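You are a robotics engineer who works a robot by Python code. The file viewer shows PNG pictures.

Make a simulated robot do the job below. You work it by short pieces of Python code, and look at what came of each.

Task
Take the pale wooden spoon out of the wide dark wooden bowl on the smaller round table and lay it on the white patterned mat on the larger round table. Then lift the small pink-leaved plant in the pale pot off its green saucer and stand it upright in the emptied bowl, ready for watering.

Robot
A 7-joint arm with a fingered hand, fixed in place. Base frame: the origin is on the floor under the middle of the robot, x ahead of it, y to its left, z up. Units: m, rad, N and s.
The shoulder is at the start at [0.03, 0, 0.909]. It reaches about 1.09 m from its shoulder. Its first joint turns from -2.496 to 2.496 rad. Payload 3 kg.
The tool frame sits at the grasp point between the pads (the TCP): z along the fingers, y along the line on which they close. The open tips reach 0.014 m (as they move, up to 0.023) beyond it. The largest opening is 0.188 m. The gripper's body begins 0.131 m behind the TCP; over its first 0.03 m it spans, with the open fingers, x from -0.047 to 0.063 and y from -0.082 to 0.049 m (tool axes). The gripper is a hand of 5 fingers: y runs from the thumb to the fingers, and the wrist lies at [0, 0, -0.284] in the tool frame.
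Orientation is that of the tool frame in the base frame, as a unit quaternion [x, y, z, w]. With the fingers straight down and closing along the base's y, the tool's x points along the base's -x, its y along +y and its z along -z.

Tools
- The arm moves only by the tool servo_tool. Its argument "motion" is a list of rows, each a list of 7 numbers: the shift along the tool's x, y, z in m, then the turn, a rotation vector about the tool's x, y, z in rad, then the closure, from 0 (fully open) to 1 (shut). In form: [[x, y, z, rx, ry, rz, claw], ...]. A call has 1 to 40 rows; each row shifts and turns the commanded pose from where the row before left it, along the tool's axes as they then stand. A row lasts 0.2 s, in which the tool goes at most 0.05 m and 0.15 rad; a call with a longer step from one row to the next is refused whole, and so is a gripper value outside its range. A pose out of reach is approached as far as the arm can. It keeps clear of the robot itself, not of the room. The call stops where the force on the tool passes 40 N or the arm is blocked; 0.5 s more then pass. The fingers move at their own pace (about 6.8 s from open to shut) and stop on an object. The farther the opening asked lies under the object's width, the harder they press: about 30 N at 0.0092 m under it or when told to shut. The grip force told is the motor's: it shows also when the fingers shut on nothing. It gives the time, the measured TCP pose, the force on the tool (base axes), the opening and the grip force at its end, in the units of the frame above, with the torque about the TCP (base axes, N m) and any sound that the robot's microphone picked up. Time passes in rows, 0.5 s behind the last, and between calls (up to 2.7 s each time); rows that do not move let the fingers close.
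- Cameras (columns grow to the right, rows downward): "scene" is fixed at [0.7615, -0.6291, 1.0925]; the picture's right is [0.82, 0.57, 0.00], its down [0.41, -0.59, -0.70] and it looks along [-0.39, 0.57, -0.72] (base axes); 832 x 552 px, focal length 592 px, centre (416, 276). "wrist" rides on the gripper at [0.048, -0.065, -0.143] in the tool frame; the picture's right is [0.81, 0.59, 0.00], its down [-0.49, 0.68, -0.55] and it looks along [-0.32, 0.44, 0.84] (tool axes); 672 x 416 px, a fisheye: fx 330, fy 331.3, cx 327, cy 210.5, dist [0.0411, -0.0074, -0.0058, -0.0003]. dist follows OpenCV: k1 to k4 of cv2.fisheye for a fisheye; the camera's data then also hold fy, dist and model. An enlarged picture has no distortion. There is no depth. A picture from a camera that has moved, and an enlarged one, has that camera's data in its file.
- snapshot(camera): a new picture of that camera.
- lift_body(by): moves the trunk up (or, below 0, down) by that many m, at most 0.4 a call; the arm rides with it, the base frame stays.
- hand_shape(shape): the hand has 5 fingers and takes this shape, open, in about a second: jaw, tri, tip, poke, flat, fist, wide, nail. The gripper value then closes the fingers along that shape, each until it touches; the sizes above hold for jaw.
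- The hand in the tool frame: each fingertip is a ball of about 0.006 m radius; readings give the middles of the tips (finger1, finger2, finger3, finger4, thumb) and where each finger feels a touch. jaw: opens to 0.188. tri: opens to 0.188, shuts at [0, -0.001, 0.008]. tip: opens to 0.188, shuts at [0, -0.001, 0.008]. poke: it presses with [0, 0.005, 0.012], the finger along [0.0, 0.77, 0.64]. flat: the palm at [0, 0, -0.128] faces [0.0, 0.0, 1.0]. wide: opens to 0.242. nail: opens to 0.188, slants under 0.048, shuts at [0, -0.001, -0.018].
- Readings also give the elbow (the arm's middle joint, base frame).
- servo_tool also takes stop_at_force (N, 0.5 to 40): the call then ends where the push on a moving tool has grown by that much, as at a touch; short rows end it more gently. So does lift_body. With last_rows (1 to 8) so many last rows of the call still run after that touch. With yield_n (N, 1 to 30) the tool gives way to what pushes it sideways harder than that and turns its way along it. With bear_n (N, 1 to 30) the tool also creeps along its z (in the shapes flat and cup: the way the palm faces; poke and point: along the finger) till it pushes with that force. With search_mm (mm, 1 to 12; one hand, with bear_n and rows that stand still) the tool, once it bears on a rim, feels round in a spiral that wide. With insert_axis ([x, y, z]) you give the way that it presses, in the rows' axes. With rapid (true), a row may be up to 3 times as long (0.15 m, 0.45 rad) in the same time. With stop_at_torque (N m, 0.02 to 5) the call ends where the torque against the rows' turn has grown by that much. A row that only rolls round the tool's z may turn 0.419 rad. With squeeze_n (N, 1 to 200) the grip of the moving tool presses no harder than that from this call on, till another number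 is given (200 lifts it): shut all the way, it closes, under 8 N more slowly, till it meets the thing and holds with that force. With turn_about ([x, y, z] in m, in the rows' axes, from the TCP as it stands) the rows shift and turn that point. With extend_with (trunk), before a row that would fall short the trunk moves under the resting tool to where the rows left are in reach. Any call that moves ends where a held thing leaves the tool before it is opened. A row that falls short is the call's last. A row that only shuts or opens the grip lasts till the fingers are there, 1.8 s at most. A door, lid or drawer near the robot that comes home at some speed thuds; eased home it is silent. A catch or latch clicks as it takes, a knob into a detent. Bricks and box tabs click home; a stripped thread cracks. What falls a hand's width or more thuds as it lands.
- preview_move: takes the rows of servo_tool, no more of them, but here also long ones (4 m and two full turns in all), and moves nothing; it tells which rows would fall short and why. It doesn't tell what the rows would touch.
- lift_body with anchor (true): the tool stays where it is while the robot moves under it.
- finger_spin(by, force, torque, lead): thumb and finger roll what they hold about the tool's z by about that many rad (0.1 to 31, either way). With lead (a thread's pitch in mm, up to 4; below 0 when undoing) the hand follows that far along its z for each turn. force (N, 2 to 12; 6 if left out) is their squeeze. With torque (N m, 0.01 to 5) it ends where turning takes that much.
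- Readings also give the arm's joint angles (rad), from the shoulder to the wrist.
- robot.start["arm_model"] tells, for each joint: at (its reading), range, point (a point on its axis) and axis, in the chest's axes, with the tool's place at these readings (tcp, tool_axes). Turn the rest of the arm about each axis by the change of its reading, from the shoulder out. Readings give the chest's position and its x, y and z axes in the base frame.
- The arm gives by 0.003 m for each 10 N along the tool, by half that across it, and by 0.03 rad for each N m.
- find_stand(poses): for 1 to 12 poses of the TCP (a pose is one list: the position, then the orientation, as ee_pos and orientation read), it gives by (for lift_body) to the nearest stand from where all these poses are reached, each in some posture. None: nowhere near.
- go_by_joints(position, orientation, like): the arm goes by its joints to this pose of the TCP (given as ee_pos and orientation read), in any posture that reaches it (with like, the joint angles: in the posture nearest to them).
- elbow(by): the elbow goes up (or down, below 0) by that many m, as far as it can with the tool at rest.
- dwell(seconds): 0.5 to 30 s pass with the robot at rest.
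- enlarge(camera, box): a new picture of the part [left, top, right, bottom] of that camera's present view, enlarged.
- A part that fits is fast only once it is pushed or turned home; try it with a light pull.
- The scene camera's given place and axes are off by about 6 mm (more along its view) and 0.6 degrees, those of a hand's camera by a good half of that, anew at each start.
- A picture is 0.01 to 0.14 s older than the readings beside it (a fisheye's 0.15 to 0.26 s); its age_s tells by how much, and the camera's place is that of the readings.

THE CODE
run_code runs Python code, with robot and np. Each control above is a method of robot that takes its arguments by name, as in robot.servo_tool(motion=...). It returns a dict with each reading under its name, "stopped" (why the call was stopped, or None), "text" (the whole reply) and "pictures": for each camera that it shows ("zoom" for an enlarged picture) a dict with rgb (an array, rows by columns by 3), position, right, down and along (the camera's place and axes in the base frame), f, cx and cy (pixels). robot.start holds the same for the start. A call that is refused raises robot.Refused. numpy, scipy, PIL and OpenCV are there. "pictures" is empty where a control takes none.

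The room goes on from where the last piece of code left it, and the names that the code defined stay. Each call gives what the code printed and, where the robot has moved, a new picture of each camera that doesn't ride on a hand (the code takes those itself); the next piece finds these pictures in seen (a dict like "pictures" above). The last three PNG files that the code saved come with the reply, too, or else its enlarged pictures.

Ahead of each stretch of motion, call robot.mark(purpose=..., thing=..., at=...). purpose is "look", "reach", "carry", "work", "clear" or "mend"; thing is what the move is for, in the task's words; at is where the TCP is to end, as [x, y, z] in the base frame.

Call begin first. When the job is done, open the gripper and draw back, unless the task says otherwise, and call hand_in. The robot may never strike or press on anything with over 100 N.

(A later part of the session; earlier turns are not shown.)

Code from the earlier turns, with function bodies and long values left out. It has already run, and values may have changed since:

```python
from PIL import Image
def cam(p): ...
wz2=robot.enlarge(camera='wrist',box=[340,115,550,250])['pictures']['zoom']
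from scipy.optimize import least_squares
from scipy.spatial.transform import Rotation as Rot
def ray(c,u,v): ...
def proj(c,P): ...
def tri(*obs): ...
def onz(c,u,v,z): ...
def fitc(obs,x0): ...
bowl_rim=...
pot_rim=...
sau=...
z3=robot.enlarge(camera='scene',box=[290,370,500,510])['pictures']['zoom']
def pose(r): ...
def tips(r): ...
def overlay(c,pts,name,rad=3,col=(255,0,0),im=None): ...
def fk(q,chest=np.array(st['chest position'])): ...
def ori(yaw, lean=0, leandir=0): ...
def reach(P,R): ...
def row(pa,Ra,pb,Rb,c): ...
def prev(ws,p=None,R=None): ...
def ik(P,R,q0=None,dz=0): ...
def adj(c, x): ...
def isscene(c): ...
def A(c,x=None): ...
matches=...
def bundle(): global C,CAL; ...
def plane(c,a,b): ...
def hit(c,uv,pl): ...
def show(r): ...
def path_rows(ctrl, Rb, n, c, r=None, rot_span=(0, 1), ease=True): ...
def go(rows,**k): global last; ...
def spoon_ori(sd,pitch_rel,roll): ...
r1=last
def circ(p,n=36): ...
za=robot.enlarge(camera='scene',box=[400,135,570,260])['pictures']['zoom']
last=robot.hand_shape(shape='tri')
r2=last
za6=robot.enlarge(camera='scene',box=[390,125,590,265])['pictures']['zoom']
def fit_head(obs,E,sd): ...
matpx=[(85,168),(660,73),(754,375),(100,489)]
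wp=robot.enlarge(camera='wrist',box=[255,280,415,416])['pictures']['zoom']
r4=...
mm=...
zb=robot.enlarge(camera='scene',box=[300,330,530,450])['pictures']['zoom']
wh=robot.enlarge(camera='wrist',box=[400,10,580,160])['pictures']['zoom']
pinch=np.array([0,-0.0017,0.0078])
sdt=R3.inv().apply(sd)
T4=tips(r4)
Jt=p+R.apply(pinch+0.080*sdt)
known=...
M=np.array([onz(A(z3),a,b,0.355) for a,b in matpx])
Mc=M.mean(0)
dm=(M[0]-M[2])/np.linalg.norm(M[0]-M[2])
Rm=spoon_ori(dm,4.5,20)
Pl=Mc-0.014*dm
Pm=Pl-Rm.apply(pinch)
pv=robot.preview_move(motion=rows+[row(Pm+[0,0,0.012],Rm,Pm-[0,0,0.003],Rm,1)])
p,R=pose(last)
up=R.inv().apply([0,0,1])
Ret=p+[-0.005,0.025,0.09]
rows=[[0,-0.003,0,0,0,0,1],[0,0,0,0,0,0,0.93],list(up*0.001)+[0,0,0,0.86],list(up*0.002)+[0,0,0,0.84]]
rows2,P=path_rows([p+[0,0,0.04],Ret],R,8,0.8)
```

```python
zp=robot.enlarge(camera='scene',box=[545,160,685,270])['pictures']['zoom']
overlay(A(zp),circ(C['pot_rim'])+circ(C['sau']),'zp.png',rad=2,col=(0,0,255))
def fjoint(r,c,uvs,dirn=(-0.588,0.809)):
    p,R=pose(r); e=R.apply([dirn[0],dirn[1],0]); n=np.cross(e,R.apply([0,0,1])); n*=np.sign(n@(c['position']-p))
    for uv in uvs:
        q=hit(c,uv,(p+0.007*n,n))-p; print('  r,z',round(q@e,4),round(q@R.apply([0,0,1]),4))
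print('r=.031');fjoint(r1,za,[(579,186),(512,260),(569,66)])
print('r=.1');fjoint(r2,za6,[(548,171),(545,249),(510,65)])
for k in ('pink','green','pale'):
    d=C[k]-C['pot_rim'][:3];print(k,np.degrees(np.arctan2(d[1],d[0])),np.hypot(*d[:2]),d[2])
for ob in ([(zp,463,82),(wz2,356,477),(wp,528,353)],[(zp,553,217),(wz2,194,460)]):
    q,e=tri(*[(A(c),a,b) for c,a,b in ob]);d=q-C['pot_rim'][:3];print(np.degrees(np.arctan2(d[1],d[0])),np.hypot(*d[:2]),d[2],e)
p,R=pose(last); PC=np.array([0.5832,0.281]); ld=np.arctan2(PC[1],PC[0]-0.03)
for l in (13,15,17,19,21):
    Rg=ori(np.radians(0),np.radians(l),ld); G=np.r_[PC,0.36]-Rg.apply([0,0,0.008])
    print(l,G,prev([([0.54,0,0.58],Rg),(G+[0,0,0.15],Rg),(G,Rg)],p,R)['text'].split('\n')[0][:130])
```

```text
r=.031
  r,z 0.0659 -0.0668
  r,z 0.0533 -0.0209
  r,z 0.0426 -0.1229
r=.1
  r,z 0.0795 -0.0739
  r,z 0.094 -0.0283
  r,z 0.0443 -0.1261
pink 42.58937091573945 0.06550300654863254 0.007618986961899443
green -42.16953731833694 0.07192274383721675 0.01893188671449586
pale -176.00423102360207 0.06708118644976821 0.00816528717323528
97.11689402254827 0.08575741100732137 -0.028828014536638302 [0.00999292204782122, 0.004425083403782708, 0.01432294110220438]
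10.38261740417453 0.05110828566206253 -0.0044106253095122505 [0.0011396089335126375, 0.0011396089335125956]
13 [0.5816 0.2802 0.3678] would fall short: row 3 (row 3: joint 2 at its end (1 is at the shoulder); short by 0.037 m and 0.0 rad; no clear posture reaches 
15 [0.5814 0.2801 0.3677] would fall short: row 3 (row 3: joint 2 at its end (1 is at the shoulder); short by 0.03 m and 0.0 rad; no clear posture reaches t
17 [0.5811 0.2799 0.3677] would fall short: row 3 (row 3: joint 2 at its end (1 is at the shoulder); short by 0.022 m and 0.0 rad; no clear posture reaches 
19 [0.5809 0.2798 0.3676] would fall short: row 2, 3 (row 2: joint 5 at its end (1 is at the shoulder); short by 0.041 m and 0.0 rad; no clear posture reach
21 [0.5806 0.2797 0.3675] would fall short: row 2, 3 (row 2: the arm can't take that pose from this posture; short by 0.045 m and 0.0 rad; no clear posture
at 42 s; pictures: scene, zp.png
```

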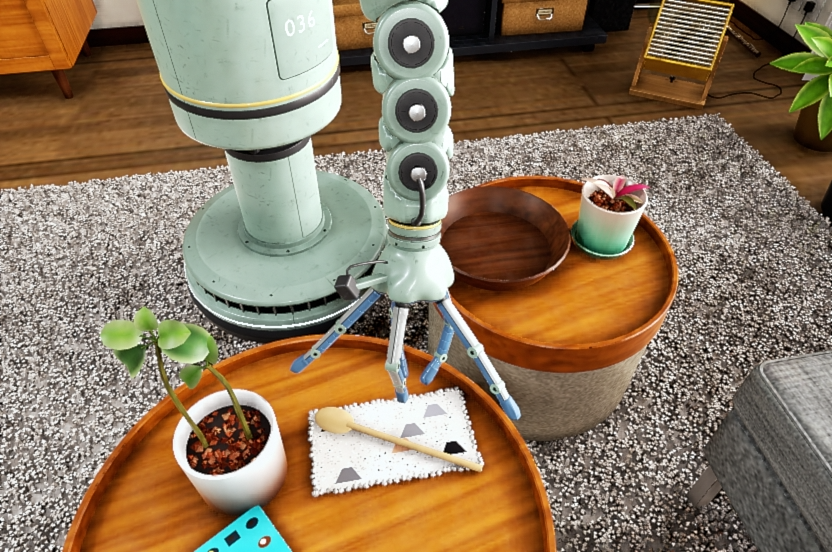

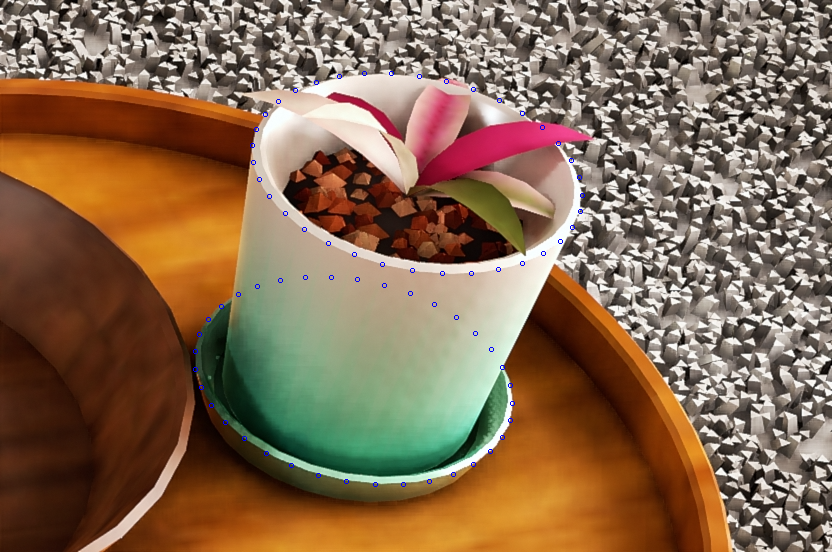

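```python
FD=np.array([[.951,-.309],[.588,.809],[-.588,.809],[-.951,-.309],[0,-1]])
def fingers(p,R,r):
    k=(r-0.031)/0.069
    ch=np.array([[0.043,-0.125],[0.066+0.0135*k,-0.067-0.007*k],[0.053+0.041*k+0.008*k*(1-k),-0.021-0.0073*k-0.008*k*(1-k)],[r,0.008]])
    pts=np.concatenate([np.linspace(ch[i],ch[i+1],12) for i in range(3)])
    return [p+R.apply(np.c_[np.outer(pts[:,0],d),pts[:,1]]) for d in FD]
def clear(p,R,r):
    out=[]
    for F in fingers(p,R,r):
        rr=np.hypot(*(F[:,:2]-PC).T); z=F[:,2]
        dp=np.where(z<0.427,rr-(0.0583-(0.427-z)*0.06),np.hypot(np.maximum(rr-0.0583,0),z-0.427)).min()
        db=np.hypot(np.hypot(*(F[:,:2]-C['bowl_rim'][:2]).T)-0.1342,z-0.362).min()
        dl=min(np.linalg.norm(F-C[k],axis=1).min() for k in('pink','green','pale'))
        out.append([dp,db,dl])
    return np.round((np.array(out).T-0.006)*1000).astype(int).tolist()
Rg=ori(np.radians(-2),np.radians(16),ld); G=np.r_[PC,0.3875]-Rg.apply([0,0,0.008]); print(G)
ap=ori(0,np.radians(5),ld).apply([0,0,-1])
for h,r in [(0.11,.085),(0.08,.085),(0.06,.083),(0.04,.08),(0.02,.077),(0.01,.075),(0,.073),(0,.065)]: print(h,r,clear(G+ap*h,Rg,r))
Pre=G+ap*0.105
rows,P=path_rows([p+[0,0.06,0.10],Pre+[-0.03,-0.12,0.08],Pre],Rg,24,0.16)
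BC=np.array([0.4245,0.1416]); Bp=np.r_[BC,0.39]-Rg.apply([0,0,0.008])
ext=[row(Pre,Rg,G,Rg,0),row(G,Rg,G+[0,0,0.085],Rg,0),row(G+[0,0,0.085],Rg,Bp+[0,0,0.085],Rg,0),row(Bp+[0,0,0.085],Rg,Bp-[0,0,0.01],Rg,0)]
print(max(np.linalg.norm(r_[:3]) for r_ in rows)); print(robot.preview_move(motion=rows+ext)['text'])
```

```text
[0.5812 0.28   0.3952]
0.11 0.085 [[51, 67, 87, 82, 60], [106, 157, 210, 185, 120], [43, 86, 80, 64, 79]]
0.08 0.085 [[29, 41, 58, 54, 35], [76, 136, 191, 164, 91], [23, 72, 51, 38, 68]]
0.06 0.083 [[21, 25, 39, 35, 22], [57, 122, 179, 151, 73], [21, 67, 32, 23, 65]]
0.04 0.08 [[17, 16, 20, 18, 17], [39, 111, 167, 138, 57], [23, 64, 14, 17, 67]]
0.02 0.077 [[14, 14, 9, 10, 15], [22, 101, 156, 128, 43], [25, 60, 9, 14, 70]]
0.01 0.075 [[12, 13, 7, 9, 13], [15, 98, 152, 123, 38], [25, 57, 9, 12, 72]]
0 0.073 [[10, 11, 5, 8, 11], [12, 95, 147, 119, 34], [25, 55, 9, 10, 73]]
0 0.065 [[2, 3, 0, 1, 3], [18, 92, 139, 114, 38], [23, 53, 9, 10, 71]]
0.046120205743134475
would fall short: row 27 (row 27: joint 3 at its end (1 is at the shoulder); short by 0.076 m and 0.0 rad; another posture of the arm reaches the last pose; with extend_with the robot looks for a place from which the rows are in reach)
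fingertips at the last pose, as now bent (base frame): [[0.288, 0.102, 0.363], [0.411, 0.163, 0.379], [0.44, 0.16, 0.387], [0.552, 0.087, 0.432], [0.425, 0.116, 0.377]]
at 42 s; pictures: scene
```

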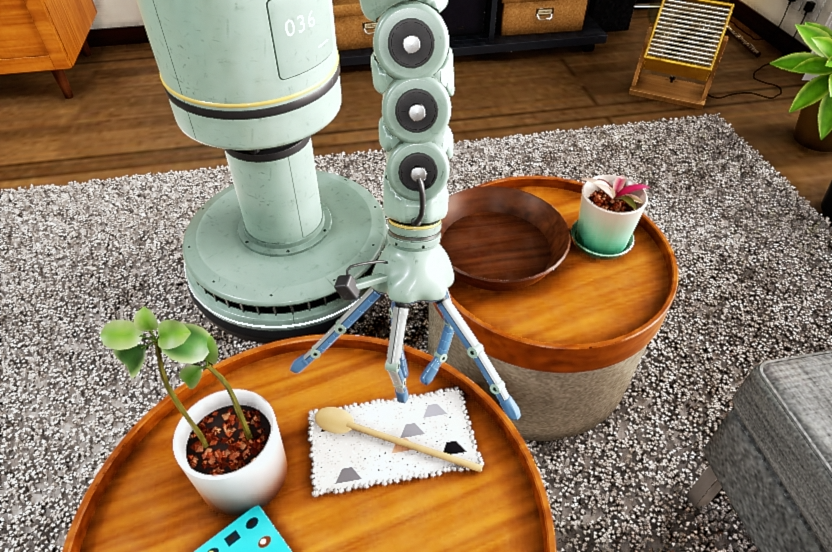

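```python
lb=np.arctan2(BC[1],BC[0]-0.03); print(np.degrees([ld,lb]))
def carry_ext(dy,h=0.075):
    Rb=Rot.from_rotvec([0,0,lb-ld+np.radians(dy)])*Rg; Bp=np.r_[BC,0.39]-Rb.apply([0,0,0.008])
    return [row(Pre,Rg,G,Rg,0),row(G,Rg,G+[0,0,h],Rg,0),row(G+[0,0,h],Rg,Bp+[0,0,h],Rb,0),row(Bp+[0,0,h],Rb,Bp-[0,0,0.01],Rb,0)]
for name,ctrl in [('a',[p+[0,0.06,0.10],Pre+[-0.03,-0.12,0.08],Pre]),('b',[p+[0.09,0.10,0.09],Pre+[0.08,-0.14,0.07],Pre])]:
    rows,P=path_rows(ctrl,Rg,25,0.16)
    for dy in (-4,0,4):
        print(name,dy,robot.preview_move(motion=rows+carry_ext(dy))['text'].split('\n')[0][:150])
print(pv.keys())
```

```text
[26.9285 19.7449]
a -4 every row is in reach
a 0 every row is in reach
a 4 every row is in reach
b -4 every row is in reach
b 0 every row is in reach
b 4 every row is in reach
dict_keys(['stopped', 'text', 'every row is in reach', 'fingertips at the last pose, as now bent (base frame)', 'pictures'])
at 42 s; pictures: scene
```

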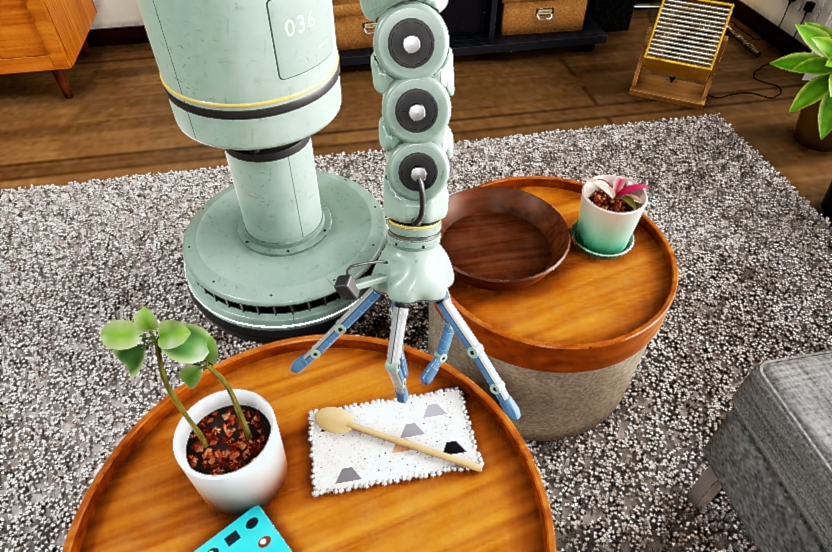

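```python
robot.mark(purpose='reach',thing='small pink-leaved plant in the pale pot',at=[float(v) for v in G])
last=robot.hand_shape(shape='jaw'); show(last)
p,R=pose(last)
rows,P=path_rows([p+[0.09,0.10,0.09],Pre+[0.08,-0.14,0.07],Pre],Rg,25,0.16)
pv=robot.preview_move(motion=rows+carry_ext(0));print(pv['text'])
if pv['text'].startswith('every'):
    go(rows); r5=last
    wq=robot.enlarge(camera='wrist',box=[200,0,480,260])['pictures']['zoom']
    overlay(A(wq),circ(C['pot_rim'])+circ(C['sau'])+circ(C['bowl_rim'],72)+[C[k] for k in('pink','green','pale','stem')],'wq.png',rad=2,col=(0,0,255))
    zq=robot.enlarge(camera='scene',box=[510,90,730,270])['pictures']['zoom']
    overlay(A(zq),tips(last),'zq.png',rad=9)
```

```text
{'stopped': None, 'time': 43.2, 'ee_pos': [0.5172, -0.2808, 0.4634], 'orientation': [-0.143, 0.974, -0.164, 0.062], 'wrist_force': [0.9, 0.4, -0.2], 'torque': [0.01, 0.02, 0.02], 'finger_gap': 0.1745, 'finger_force': 0.0, 'shape': 'jaw', 'fingertips': [[0.0955, -0.0304, 0.0074], [0.0595, 0.0808, 0.0081], [-0.0577, 0.0805, 0.0077], [-0.0961, -0.0314, 0.0069], [-0.0001, -0.0997, 0.0081]], 'joint angles': [0.112, 0.534, 0.215, 0.293, -1.197, 0.059, -1.23], 'trunk travel left (down, up)': [-0.001, 0.489], 'chest position': [0.0008, 0.0004, 0.9782]}
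every row is in reach
fingertips at the last pose, as now bent (base frame): [[0.329, 0.127, 0.352], [0.38, 0.231, 0.375], [0.492, 0.21, 0.403], [0.512, 0.094, 0.399], [0.411, 0.044, 0.366]]
{'stopped': None, 'time': 48.6, 'ee_pos': [0.5729, 0.2766, 0.4974], 'orientation': [0.015, 0.991, 0.062, 0.121], 'wrist_force': [-0.1, 0.3, 0.1], 'torque': [0.02, -0.01, 0.01], 'finger_gap': 0.1556, 'finger_force': 0.0, 'shape': 'jaw', 'fingertips': [[0.0813, -0.0258, 0.0074], [0.0502, 0.0692, 0.0076], [-0.0507, 0.0691, 0.0082], [-0.081, -0.0259, 0.0079], [0.0, -0.0849, 0.0079]], 'joint angles': [-0.298, 0.52, -0.133, 0.25, -0.082, 0.103, -0.904], "joints allow a turn about the tool's z of": [4.538, -2.443], 'trunk travel left (down, up)': [-0.001, 0.489], 'chest position': [0.0009, 0.0004, 0.9782]}
at 49 s; pictures: scene, wq.png, zq.png
```

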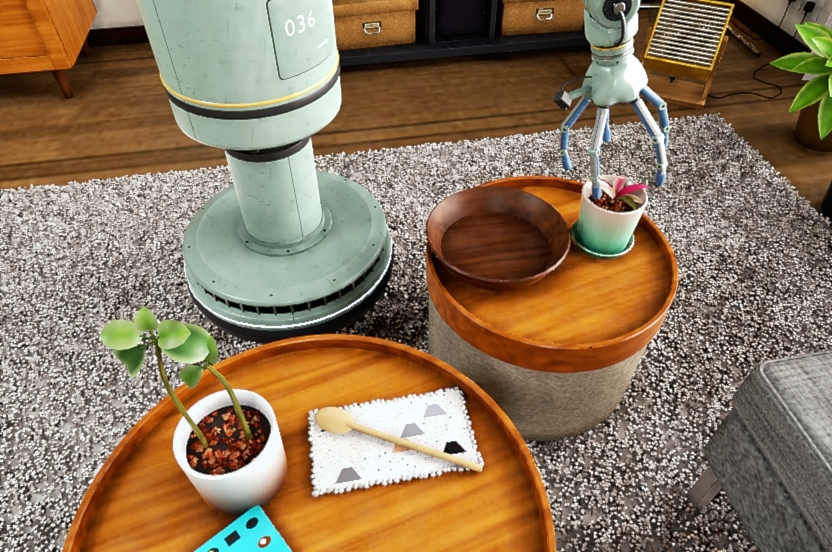

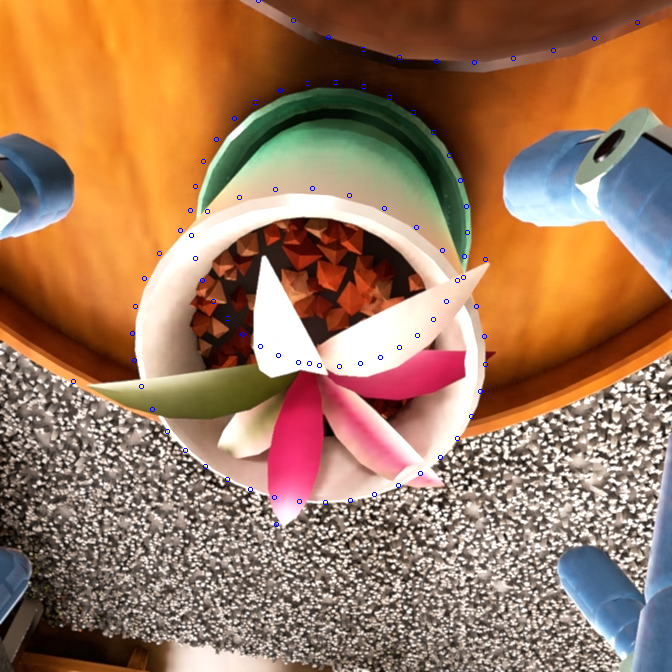

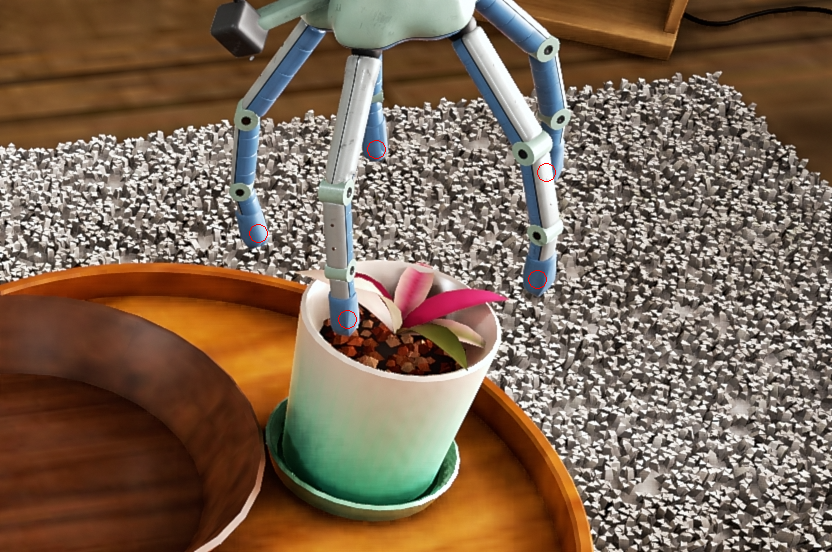

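```python
pot_rim.append((wq,[(135,345),(143,290),(175,243),(230,207),(305,193),(380,205),(440,245),(476,305),(484,365),(468,425),(380,492),(325,502),(240,485),(180,445)]))
sau.append((wq,[(198,210),(208,165),(240,118),(290,92),(335,87),(385,98),(430,128),(460,175),(470,230)]))
bowl_rim.append((wq,[(241,0),(310,40),(390,65),(475,73),(560,60),(650,28)]))
matches['pink'].append((wq,283,527));matches['green'].append((wq,87,385));matches['pale'].append((wq,490,263))
bundle()
PC=(C['pot_rim'][:2]*2+C['sau'][:2])/3; BC=(C['bowl_rim'][:2]+C['bowl_bot'][:2])/2
G=np.r_[PC,0.3875]-Rg.apply([0,0,0.008]); print(G)
p,R=pose(last); Pre=p
rows,P=path_rows([G+ap*0.06,G],Rg,13,lambda t:0.16+0.12*t**1.5)
pv=robot.preview_move(motion=rows+carry_ext(0)[1:]);print(pv['text'])
if pv['text'].startswith('every'):
    robot.mark(purpose='reach',thing='small pink-leaved plant in the pale pot',at=[float(v) for v in G])
    go(rows); r6=last
    T=tips(last); print(np.c_[np.hypot(*(T[:,:2]-PC).T),T[:,2]])
    w6=robot.snapshot(camera='wrist')['pictures']['wrist'];Image.fromarray(w6['rgb']).save('w6.png')
    zr=robot.enlarge(camera='scene',box=[520,130,710,280])['pictures']['zoom'];Image.fromarray(zr['rgb']).save('zr.png')
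```

```text
cal [ 0.0033 -0.0001 -0.0055  0.0004  0.0027 -0.0001  0.0003 -0.0005  0.0017
  0.0008  0.0063  0.0003] cost 38.47269614633761 max 2.9735036921434284
bowl_rim [0.4241 0.1426 0.3606 0.1346]
bowl_bot [0.4247 0.1417 0.32   0.1046]
pot_rim [0.5829 0.2829 0.4265 0.0583]
sau [0.5833 0.282  0.3262 0.0601]
stip [0.2282 0.2089 0.4133] [0.0011 0.0005 0.0016]
sjun [0.2627 0.1975 0.3899] [0.0014 0.0011 0.0005]
pink [0.6312 0.33   0.4325] [0.0007 0.0005 0.0006]
green [0.6363 0.2371 0.4431] [0.0009 0.001  0.0004]
pale [0.5156 0.279  0.434 ] [0.0004 0.0003 0.0001]
stem [0.5837 0.2854 0.4152] [0.0008 0.0008]
send [0.4281 0.1144 0.3262] [0. 0.]
send2 [0.4289 0.1124 0.3247] [0.0005 0.0005]
g1 [ 0.4883 -0.4064  0.3542] [0.0002 0.0002]
g2 [ 0.5128 -0.3816  0.3542] [0.0001 0.0001]
g3 [ 0.4915 -0.376   0.3539] [0. 0.]
g4 [ 0.4824 -0.3858  0.3549] [0.0001 0.0001]
o1 [ 0.5229 -0.3298  0.3529] [0.0004 0.0004]
o2 [ 0.5477 -0.3049  0.3525] [0.0001 0.0001]
l1 [ 0.5277 -0.2598  0.352 ] [0.0004 0.0004]
l4 [ 0.5226 -0.241   0.3554] [0. 0.]
[0.581  0.2816 0.3952]
every row is in reach
fingertips at the last pose, as now bent (base frame): [[0.344, 0.131, 0.356], [0.387, 0.218, 0.378], [0.483, 0.201, 0.401], [0.498, 0.103, 0.396], [0.413, 0.059, 0.368]]
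{'stopped': None, 'time': 51.7, 'ee_pos': [0.582, 0.282, 0.3964], 'orientation': [0.019, 0.99, 0.065, 0.124], 'wrist_force': [-0.5, -0.1, 0.0], 'torque': [-0.05, 0.0, -0.01], 'finger_gap': 0.1325, 'finger_force': 0.2, 'shape': 'jaw', 'fingertips': [[0.07, -0.0223, 0.0084], [0.044, 0.0599, 0.0082], [-0.0437, 0.0595, 0.0082], [-0.0701, -0.0233, 0.0073], [0.0002, -0.0743, 0.0068]], 'joint angles': [-0.396, 0.654, -0.047, 0.122, -0.096, 0.138, -0.974], "joints allow a turn about the tool's z of": [4.189, -2.094], 'trunk travel left (down, up)': [-0.001, 0.489], 'chest position': [0.0008, 0.0004, 0.9781]}
[[0.0695 0.3683]
 [0.0741 0.3858]
 [0.0724 0.4071]
 [0.0732 0.4033]
 [0.0734 0.3799]]
at 52 s; pictures: scene, w6.png, zr.png
```

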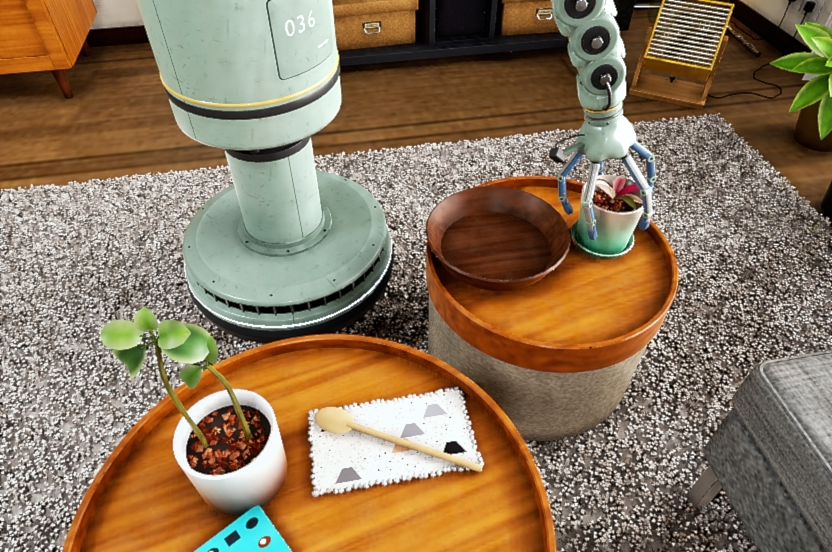

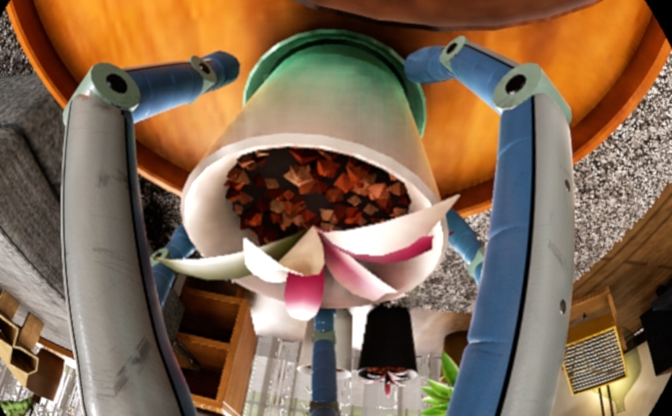

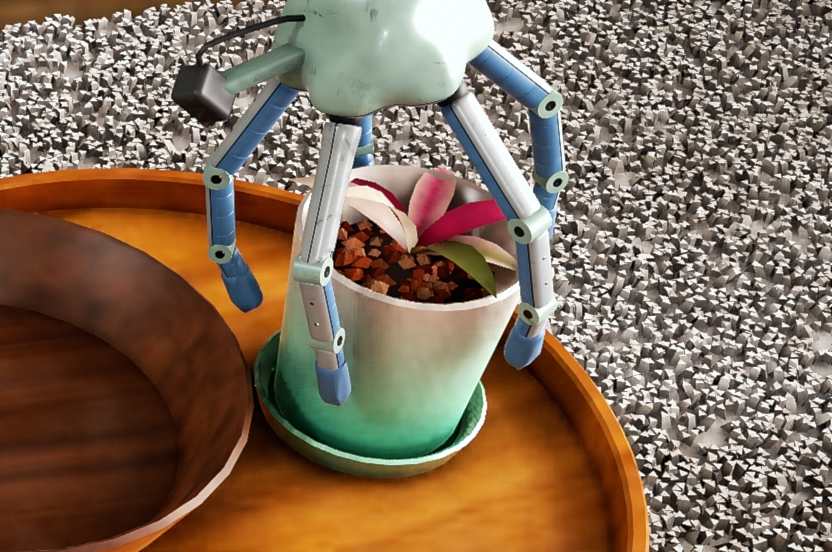

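```python
go([[0,0,0,0,0,0,0.5]]*4,squeeze_n=20)
p,R=pose(last)
T=tips(last); print(np.c_[np.hypot(*(T[:,:2]-PC).T),T[:,2]])
print([None if t is None else (p+R.apply(t)).round(4) for t in last.get('touch',[])])
w7=robot.snapshot(camera='wrist')['pictures']['wrist'];Image.fromarray(w7['rgb']).save('w7.png')
zs=robot.enlarge(camera='scene',box=[520,130,710,280])['pictures']['zoom'];Image.fromarray(zs['rgb']).save('zs.png')
```

```text
{'stopped': None, 'time': 53.4, 'ee_pos': [0.5819, 0.2825, 0.3963], 'orientation': [0.018, 0.99, 0.065, 0.123], 'wrist_force': [0.2, 0.0, 0.3], 'mean force': [0.65, 0.07, 0.0], 'torque': [-0.13, 0.15, 0.0], 'finger_gap': 0.1025, 'finger_force': 19.7, 'shape': 'jaw', 'fingertips': [[0.0553, -0.0178, 0.0064], [0.0314, 0.0444, 0.007], [-0.0329, 0.0449, 0.0067], [-0.0553, -0.0175, 0.0074], [0.0001, -0.0596, 0.0073]], 'touch': [[0.0519, -0.0171, 0.0067], [0.0305, 0.0409, 0.0073], [-0.0318, 0.0424, 0.0061], [-0.052, -0.0169, 0.0063], [0.0004, -0.056, 0.0074]], 'joint angles': [-0.396, 0.656, -0.047, 0.117, -0.096, 0.145, -0.974], "joints allow a turn about the tool's z of": [4.189, -2.094], 'trunk travel left (down, up)': [-0.001, 0.489], 'chest position': [0.0009, 0.0004, 0.9781]}
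[[0.0553 0.3744]
 [0.0547 0.3879]
 [0.0548 0.4038]
 [0.0573 0.4002]
 [0.0582 0.3813]]
[array([0.5329, 0.2691, 0.3751]), array([0.5549, 0.3255, 0.3874]), array([0.6151, 0.3236, 0.4038]), array([0.6335, 0.2639, 0.4005]), array([0.5822, 0.228 , 0.3816])]
at 53 s; pictures: scene, w7.png, zs.png
```

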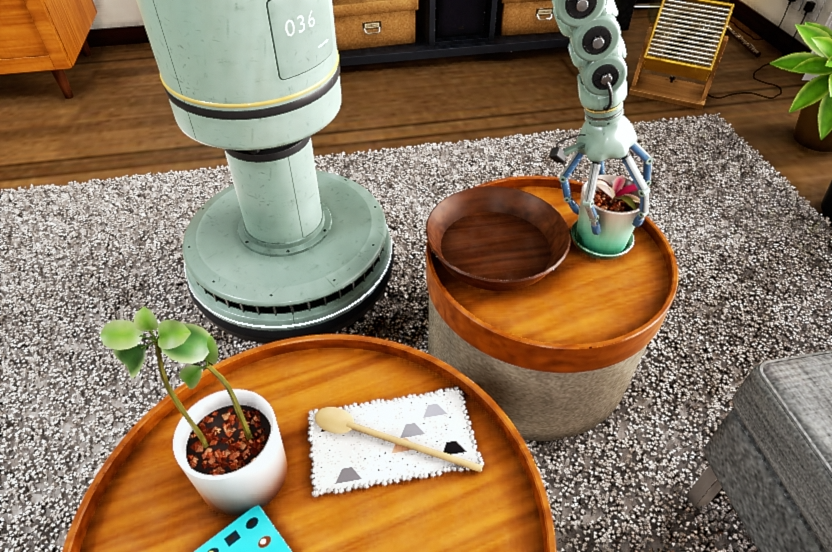

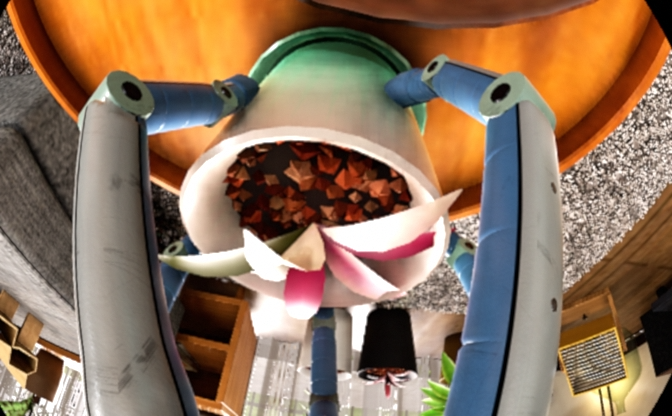

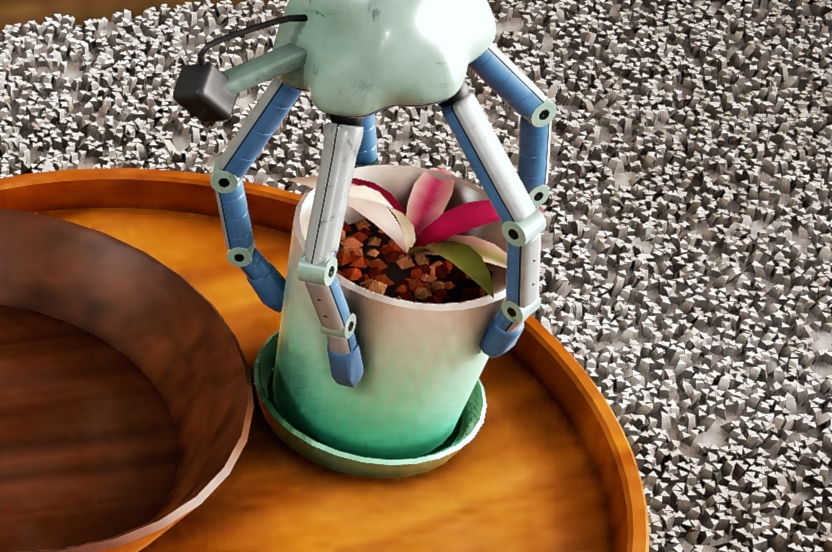

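```python
rG=last; pG,RG=pose(last)
ld2=np.arctan2(PC[1],PC[0]-0.03); lb=np.arctan2(BC[1],BC[0]-0.03)
robot.mark(purpose='carry',thing='small pink-leaved plant in the pale pot',at=[float(BC[0]-0.001),float(BC[1]),0.398])
rows,P=path_rows([p+[0,0,0.075]],R,10,0.5)
go(rows+[[0,0,0,0,0,0,0.5]]*0); r8=last
w8=robot.snapshot(camera='wrist')['pictures']['wrist'];Image.fromarray(w8['rgb']).save('w8.png')
zt=robot.enlarge(camera='scene',box=[520,110,720,280])['pictures']['zoom']
p,R=pose(last)
def moved(pts): return p+R.apply(RG.inv().apply(np.array(pts)-pG))
overlay(A(zt),list(moved(circ(C['pot_rim'])+circ([PC[0],PC[1],0.317,0.051])))+circ(C['sau']),'zt.png',rad=2,col=(0,0,255))
```

```text
{'stopped': None, 'time': 55.9, 'ee_pos': [0.5818, 0.2806, 0.4707], 'orientation': [0.019, 0.99, 0.066, 0.124], 'wrist_force': [-0.3, -0.4, -8.4], 'torque': [0.01, 0.05, 0.0], 'finger_gap': 0.1008, 'finger_force': 20.1, 'shape': 'jaw', 'fingertips': [[0.0564, -0.0182, 0.0074], [0.0317, 0.042, 0.0071], [-0.0301, 0.0414, 0.007], [-0.0513, -0.0177, 0.007], [-0.0002, -0.0599, 0.0075]], 'touch': [[0.0526, -0.018, 0.0073], [0.0286, 0.0402, 0.0073], [-0.0274, 0.0372, 0.0066], [-0.0491, -0.0164, 0.0071], [0.0012, -0.0575, 0.0046]], 'joint angles': [-0.375, 0.555, -0.068, 0.216, -0.077, 0.11, -0.953], "joints allow a turn about the tool's z of": [4.538, -2.443], 'trunk travel left (down, up)': [-0.001, 0.489], 'chest position': [0.0011, 0.0006, 0.978]}
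at 56 s; pictures: scene, w8.png, zt.png
```

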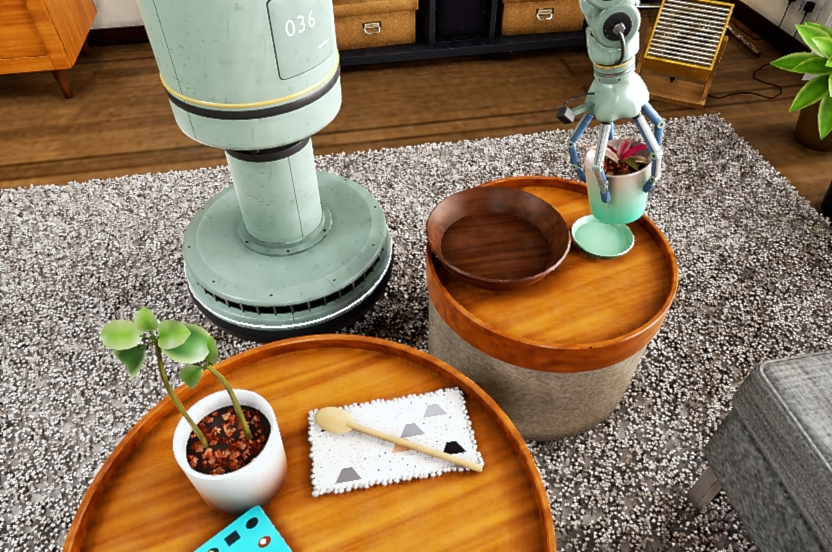

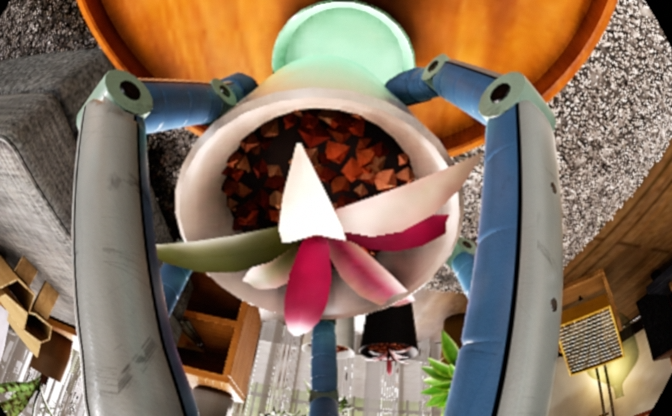

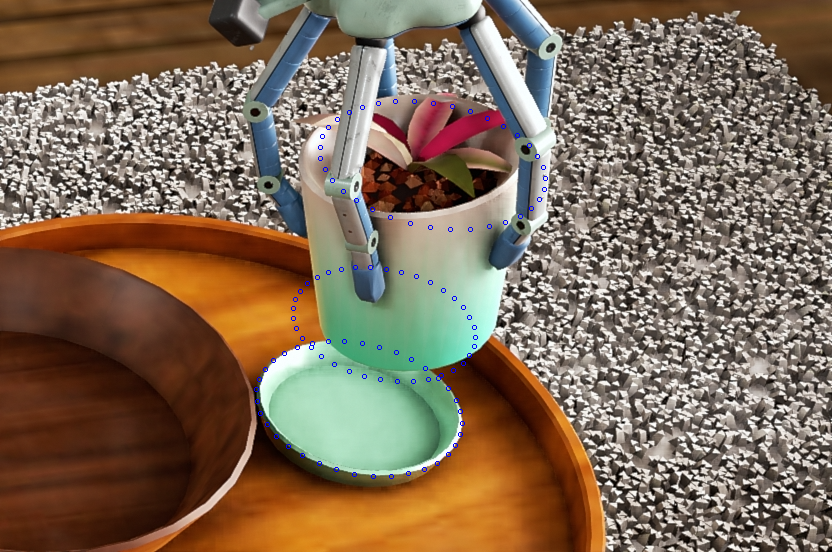

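```python
PC3=np.r_[PC,0.39]
def fit_pot(rims,leafs,bases=(),x0=None):
    def res(x):
        Rr=Rot.from_rotvec(x[3:6]); f=lambda q: x[:3]+Rr.apply(np.array(q)-PC3); n=Rr.apply([0,0,1]); r=[]
        for group,cc,rad,s in ((rims,f(C['pot_rim'][:3]),0.0583,.001),(bases,f([PC[0],PC[1],0.319]),0.051,.003)):
            for c,pts in group:
                for uv in pts: r.append((np.linalg.norm(hit(c,uv,(cc,n))-cc)-rad)/s)
        for c,k,uv in leafs:
            o,d=ray(A(c),*uv); r+=list(np.cross(f(C[k])-o,d)/.001)
        return r
    s=least_squares(res,np.r_[x0,0,0,0],x_scale=[.01]*3+[.1]*3,loss='soft_l1'); n=Rot.from_rotvec(s.x[3:]).apply([0,0,1])
    print('centre',s.x[:3],'axis',n,'tilt',np.degrees(np.arccos(n[2])),'cost',s.cost); return s.x[:3],n
fit_pot([(w6,[(181,210),(195,172),(235,143),(300,132),(365,142),(415,175),(440,215)])],[(w6,'green',(157,260)),(w6,'pale',(460,194)),(w6,'stem',(314,227))],x0=PC3)
cN,nN=fit_pot([(w8,[(174,203),(187,153),(225,112),(265,94),(315,87),(365,93),(410,115),(445,155),(460,210),(448,255),(420,288),(355,319),(260,310),(215,285),(183,240)]),
 (zt,[(301,160),(310,185),(400,218),(450,212),(490,198),(510,182),(400,95),(315,130)])],
 [(w8,'pale',(481,153)),(w8,'pink',(299,339)),(zt,'green',(473,197)),(zt,'pale',(299,120)),(zt,'stem',(411,166))],
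 [(zt,[(325,342),(355,364),(405,373),(455,362),(490,335)])],x0=PC3+[0,0,.075])
print('tool -z',R.apply([0,0,-1]),'axis in tool',R.inv().apply(nN),'centre in tool',R.inv().apply(cN-p))
ax=np.cross(nN,[0,0,1]);Rfix=Rot.from_rotvec(ax/np.linalg.norm(ax)*np.arcsin(np.linalg.norm(ax)))
Rb=Rfix*R; base_t=R.inv().apply(cN-0.073*nN-p); n_t=R.inv().apply(nN)
Bp=np.r_[BC,0.320]-Rb.apply(base_t); print(Bp,Rb.apply([0,0,1]))
rows,P=path_rows([p+[-0.05,-0.045,0.018],Bp+[0,0,0.105],Bp+[0,0,0.085],Bp+[0,0,0.025]],Rb,20,0.5,rot_span=(0,0.5))
pp,RR=p,R
bw=np.array(circ(C['bowl_rim'],90))
for r_ in rows:
    pp=pp+RR.apply(r_[:3]);RR=RR*Rot.from_rotvec(r_[3:6]); b=pp+RR.apply(base_t);n=RR.apply(n_t)
    h=(bw-b)@n; rad=np.linalg.norm(bw-b-np.outer(h,n),axis=1)
    print(b,round(np.hypot(np.maximum(rad-0.053,0),np.maximum(-h,0)).min(),3))
print(robot.preview_move(motion=rows+[row(Bp+[0,0,0.025],Rb,Bp-[0,0,0.008],Rb,0.5)])['text'])
```

```text
centre [0.587  0.2823 0.3905] axis [-0.0253  0.0371  0.999 ] tilt 2.571681931827883 cost 5.028927829950748
centre [0.5814 0.2773 0.4716] axis [-0.2113 -0.0775  0.9743] tilt 13.009708276236553 cost 18.077603144098266
tool -z [-0.248  -0.1259  0.9605] axis in tool [-0.0362  0.0506 -0.9981] centre in tool [-0.     -0.0032 -0.0014]
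[0.4246 0.1454 0.3918] [ 0.0383  0.049  -0.9981]
[0.5954 0.2817 0.4009] 0.045
[0.591  0.2781 0.4021] 0.042
[0.5834 0.2718 0.4039] 0.038
[0.5723 0.2627 0.4062] 0.036
[0.5577 0.2507 0.4087] 0.04
[0.5401 0.2364 0.4111] 0.045
[0.5203 0.2203 0.413 ] 0.05
[0.4996 0.2036 0.4139] 0.054
[0.4794 0.1876 0.4135] 0.056
[0.4611 0.1732 0.4114] 0.061
[0.448  0.1621 0.4073] 0.069
[0.4382 0.1538 0.4013] 0.076
[0.4316 0.1482 0.3936] 0.079
[0.4277 0.1449 0.3847] 0.081
[0.4256 0.1432 0.3752] 0.081
[0.4248 0.1425 0.3658] 0.081
[0.4245 0.1422 0.3574] 0.081
[0.4244 0.1422 0.3507] 0.081
[0.4244 0.1422 0.3465] 0.081
[0.4244 0.1422 0.345 ] 0.081
every row is in reach
fingertips at the last pose, as now bent (base frame): [[0.368, 0.13, 0.373], [0.396, 0.189, 0.377], [0.456, 0.185, 0.38], [0.476, 0.127, 0.378], [0.422, 0.086, 0.373]]
at 56 s; pictures: scene
```

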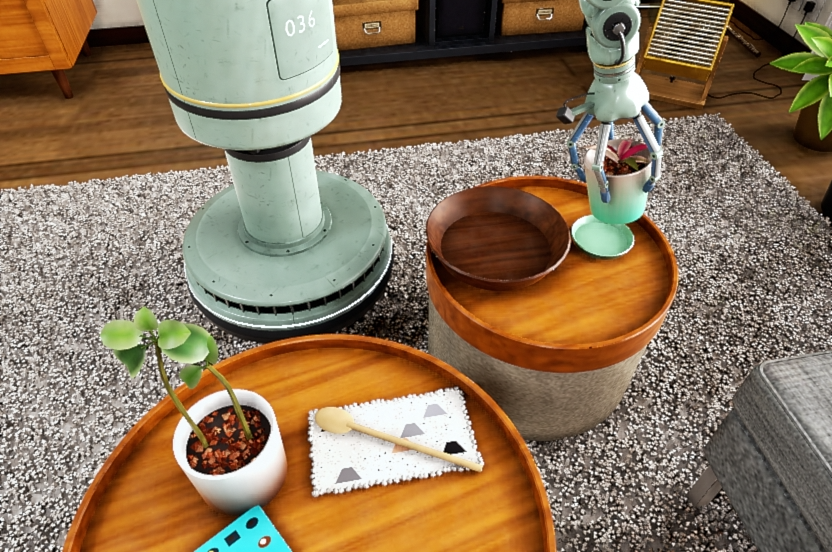

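```python
n_t2=n_t*[0.5,0.5,1];n_t2/=np.linalg.norm(n_t2); nn=R.apply(n_t2)
ax=np.cross(nn,[0,0,1]);Rb=Rot.from_rotvec(ax/np.linalg.norm(ax)*np.arcsin(np.linalg.norm(ax)))*R
Bp=np.r_[BC,0.320]-Rb.apply(base_t)
robot.mark(purpose='carry',thing='small pink-leaved plant in the pale pot',at=[float(v) for v in Bp])
rows,P=path_rows([p+[-0.05,-0.045,0.018],Bp+[0,0,0.105],Bp+[0,0,0.085],Bp+[0,0,0.022]],Rb,20,0.5,rot_span=(0,0.55))
pv=robot.preview_move(motion=rows+[row(Bp+[0,0,0.022],Rb,Bp-[0,0,0.008],Rb,0.5)]);print(pv['text'])
if pv['text'].startswith('every'):
    go(rows); p,R=pose(last)
    w9=robot.snapshot(camera='wrist')['pictures']['wrist'];Image.fromarray(w9['rgb']).save('w9.png')
    zu=robot.enlarge(camera='scene',box=[410,150,590,295])['pictures']['zoom']
    b=p+R.apply(base_t); print(b)
    overlay(A(zu),circ([b[0],b[1],b[2]+0.1095,0.0583])+circ([b[0],b[1],b[2]+0.002,0.051]),'zu.png',rad=2,col=(0,0,255))
```

```text
every row is in reach
fingertips at the last pose, as now bent (base frame): [[0.37, 0.132, 0.375], [0.397, 0.191, 0.377], [0.458, 0.187, 0.378], [0.478, 0.128, 0.377], [0.424, 0.088, 0.375]]
{'stopped': None, 'time': 60.4, 'ee_pos': [0.4252, 0.1469, 0.414], 'orientation': [0.02, 1.0, 0.012, 0.011], 'wrist_force': [0.5, 0.1, -8.9], 'torque': [0.02, -0.03, 0.0], 'finger_gap': 0.1005, 'finger_force': 20.1, 'shape': 'jaw', 'fingertips': [[0.0546, -0.0178, 0.0071], [0.0317, 0.042, 0.0071], [-0.0304, 0.0401, 0.0076], [-0.0513, -0.0177, 0.007], [-0.0002, -0.0599, 0.0075]], 'touch': [[0.0518, -0.0166, 0.0068], [0.0289, 0.0389, 0.0066], [-0.0278, 0.0381, 0.0068], [-0.0484, -0.016, 0.007], [0.0008, -0.0572, 0.0058]], 'joint angles': [-0.283, 0.534, -0.049, 0.358, 0.169, 0.024, -1.319], "joints allow a turn about the tool's z of": [4.887, -2.443], 'trunk travel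 left (down, up)': [-0.001, 0.489], 'chest position': [0.001, 0.0005, 0.9781]}
[0.4239 0.1418 0.3423]
at 60 s; pictures: scene, w9.png, zu.png
```

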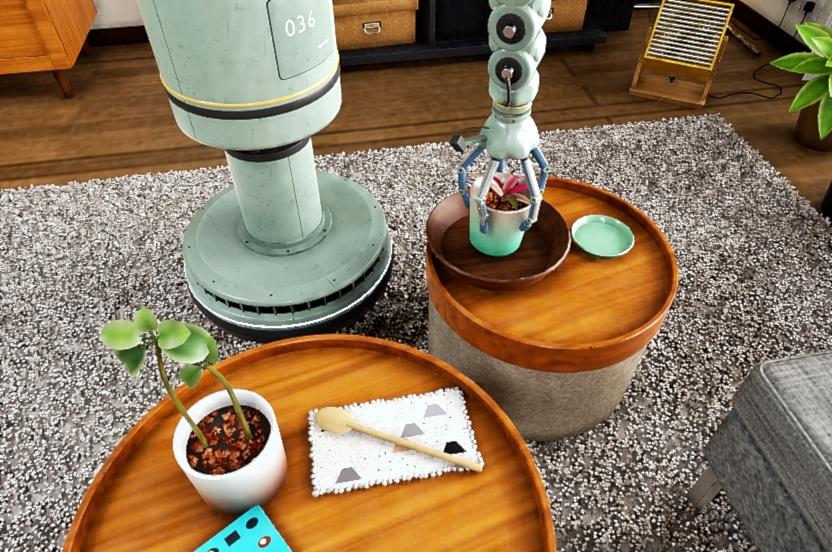

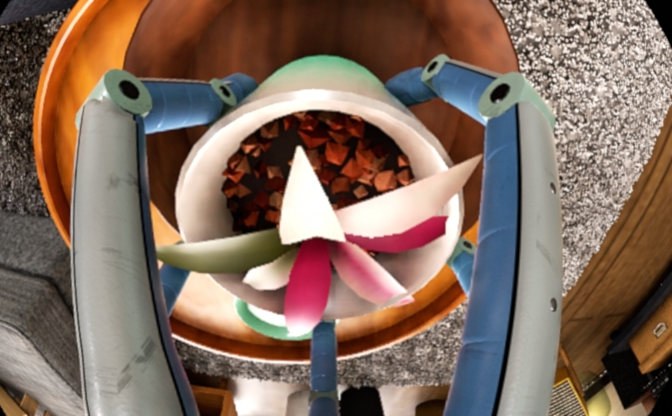

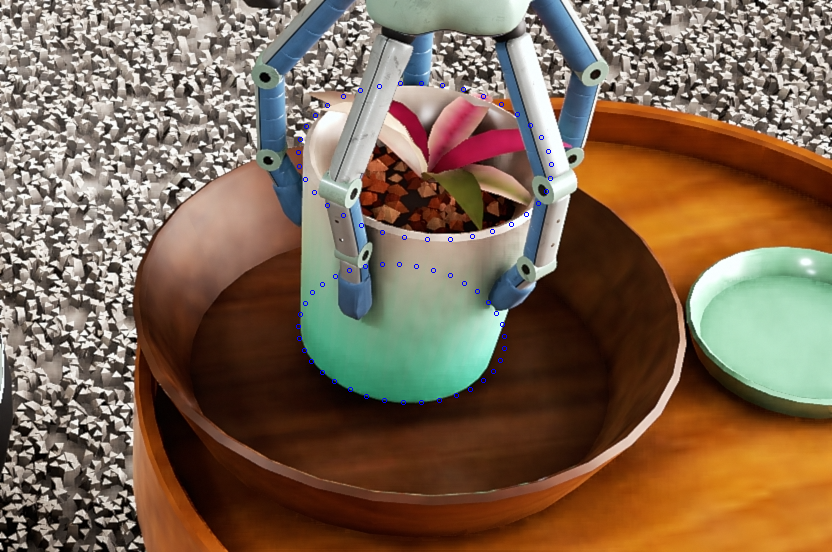

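```python
dn=R.inv().apply([0,0,-1])
rows=[[float(v) for v in dn*s]+[0,0,0,0.5] for s in [0.004,0.005,0.004,0.003]+[0.0015]*11]
go(rows,stop_at_force=7); p,R=pose(last); print(p+R.apply(base_t))
zv=robot.enlarge(camera='scene',box=[410,150,590,295])['pictures']['zoom']
```

```text
{'stopped': "stopped in row 9: the force on the tool changed by as much as was asked; the commanded pose now lies on the row's line, as far along as the tool got", 'time': 62.6, 'ee_pos': [0.4254, 0.1471, 0.3949], 'orientation': [0.021, 1.0, 0.013, 0.013], 'wrist_force': [-0.3, -0.2, -7.8], 'torque': [0.1, -0.09, 0.0], 'finger_gap': 0.1005, 'finger_force': 19.9, 'shape': 'jaw', 'fingertips': [[0.0546, -0.0178, 0.0071], [0.0317, 0.042, 0.0071], [-0.0294, 0.0413, 0.0071], [-0.0513, -0.0177, 0.007], [-0.0002, -0.0599, 0.0075]], 'touch': [[0.0526, -0.0169, 0.007], [0.0297, 0.0401, 0.0062], [-0.0277, 0.0393, 0.007], [-0.0489, -0.0163, 0.0069], [0.0013, -0.0578, 0.0049]], 'joint angles': [-0.305, 0.555, -0.028, 0.342, 0.14, 0.026, -1.306], "joints allow a turn about the tool's z of": [4.887, -2.618], 'trunk travel left (down, up)': [-0.001, 0.489], 'chest position': [0.001, 0.0005, 0.978], 'stopped in row 9': "the force on the tool changed by as much as was asked; the commanded pose now lies on the row's line, as far along as the tool got"}
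[0.4244 0.1422 0.3232]
at 63 s; pictures: scene, 755_zoom.png
```

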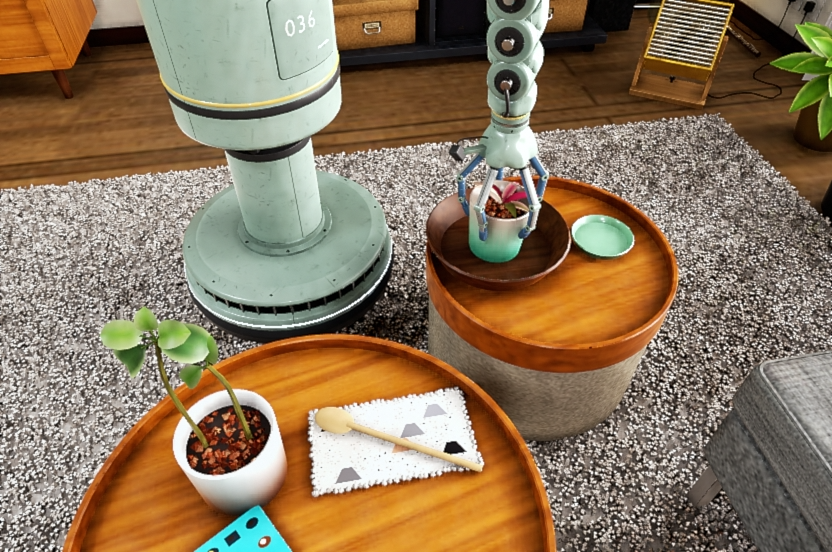

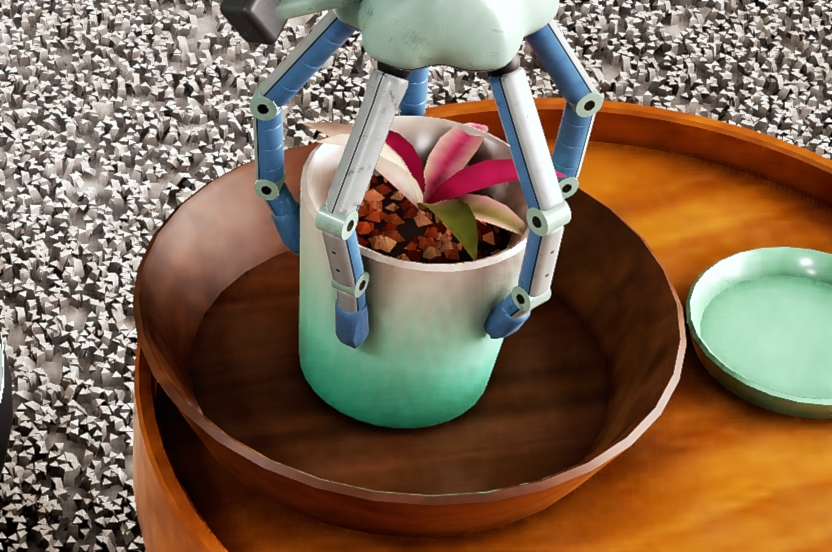

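```python
go([[float(v) for v in dn*0.0008]+[0,0,0,0.5]]*3)
if last['wrist_force'][2]>-5.5:
    p,R=pose(last); Ret=p+[0,0,0.17]
    robot.mark(purpose='clear',thing='small pink-leaved plant in the pale pot',at=[float(v) for v in Ret])
    rows,P=path_rows([Ret],R,11,0.0)
    pv=robot.preview_move(motion=rows);print(pv['text'])
    if pv['text'].startswith('every'):
        go([[0,0,0,0,0,0,0.15]]+rows)
wz=robot.enlarge(camera='wrist',box=[160,0,500,270])['pictures']['zoom'];Image.fromarray(wz['rgb']).save('wz.png')
zw=robot.enlarge(camera='scene',box=[410,150,650,305])['pictures']['zoom']
overlay(A(zw),circ(C['bowl_rim'])+circ(C['sau'])+circ([BC[0],BC[1],0.4295,0.0583]),'zw.png',rad=2,col=(0,0,255))
zx=robot.enlarge(camera='scene',box=[290,370,500,510])['pictures']['zoom'];Image.fromarray(zx['rgb']).save('zx.png')
```

```text
{'stopped': None, 'time': 63.7, 'ee_pos': [0.4249, 0.1473, 0.3941], 'orientation': [0.021, 1.0, 0.015, 0.013], 'wrist_force': [-2.3, -1.1, -0.9], 'torque': [0.11, -0.17, -0.01], 'finger_gap': 0.1, 'finger_force': 19.8, 'shape': 'jaw', 'fingertips': [[0.0546, -0.0178, 0.0071], [0.0317, 0.042, 0.0071], [-0.0294, 0.0413, 0.0071], [-0.0513, -0.0177, 0.007], [-0.0002, -0.0599, 0.0075]], 'touch': [[0.0523, -0.0169, 0.0065], [0.0296, 0.0399, 0.0068], [-0.027, 0.0386, 0.0076], [-0.049, -0.016, 0.0065], [0.0008, -0.0573, 0.0036]], 'joint angles': [-0.3, 0.555, -0.033, 0.342, 0.141, 0.023, -1.306], "joints allow a turn about the tool's z of": [4.887, -2.618], 'trunk travel left (down, up)': [-0.001, 0.489], 'chest position': [0.0008, 0.0004, 0.9781]}
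every row is in reach
fingertips at the last pose, as now bent (base frame): [[0.371, 0.132, 0.553], [0.398, 0.191, 0.555], [0.459, 0.188, 0.556], [0.478, 0.129, 0.555], [0.425, 0.088, 0.553]]
{'stopped': None, 'time': 68.4, 'ee_pos': [0.4288, 0.1475, 0.563], 'orientation': [0.02, 1.0, 0.011, 0.011], 'wrist_force': [-0.4, 0.2, -0.5], 'torque': [-0.02, 0.0, -0.01], 'finger_gap': 0.1868, 'finger_force': 0.1, 'shape': 'jaw', 'fingertips': [[0.095, -0.0308, 0.008], [0.0587, 0.0816, 0.0078], [-0.0589, 0.0812, 0.0076], [-0.0963, -0.031, 0.0081], [-0.0001, -0.1017, 0.0073]], 'joint angles': [-0.284, 0.382, -0.079, 0.45, 0.45, 0.059, -1.543], "joints allow a turn about the tool's z of": [4.887, -2.443], 'trunk travel left (down, up)': [-0.001, 0.489], 'chest position': [-0.0005, -0.0001, 0.9842]}
at 68 s; pictures: scene, wz.png, zw.png, zx.png
```

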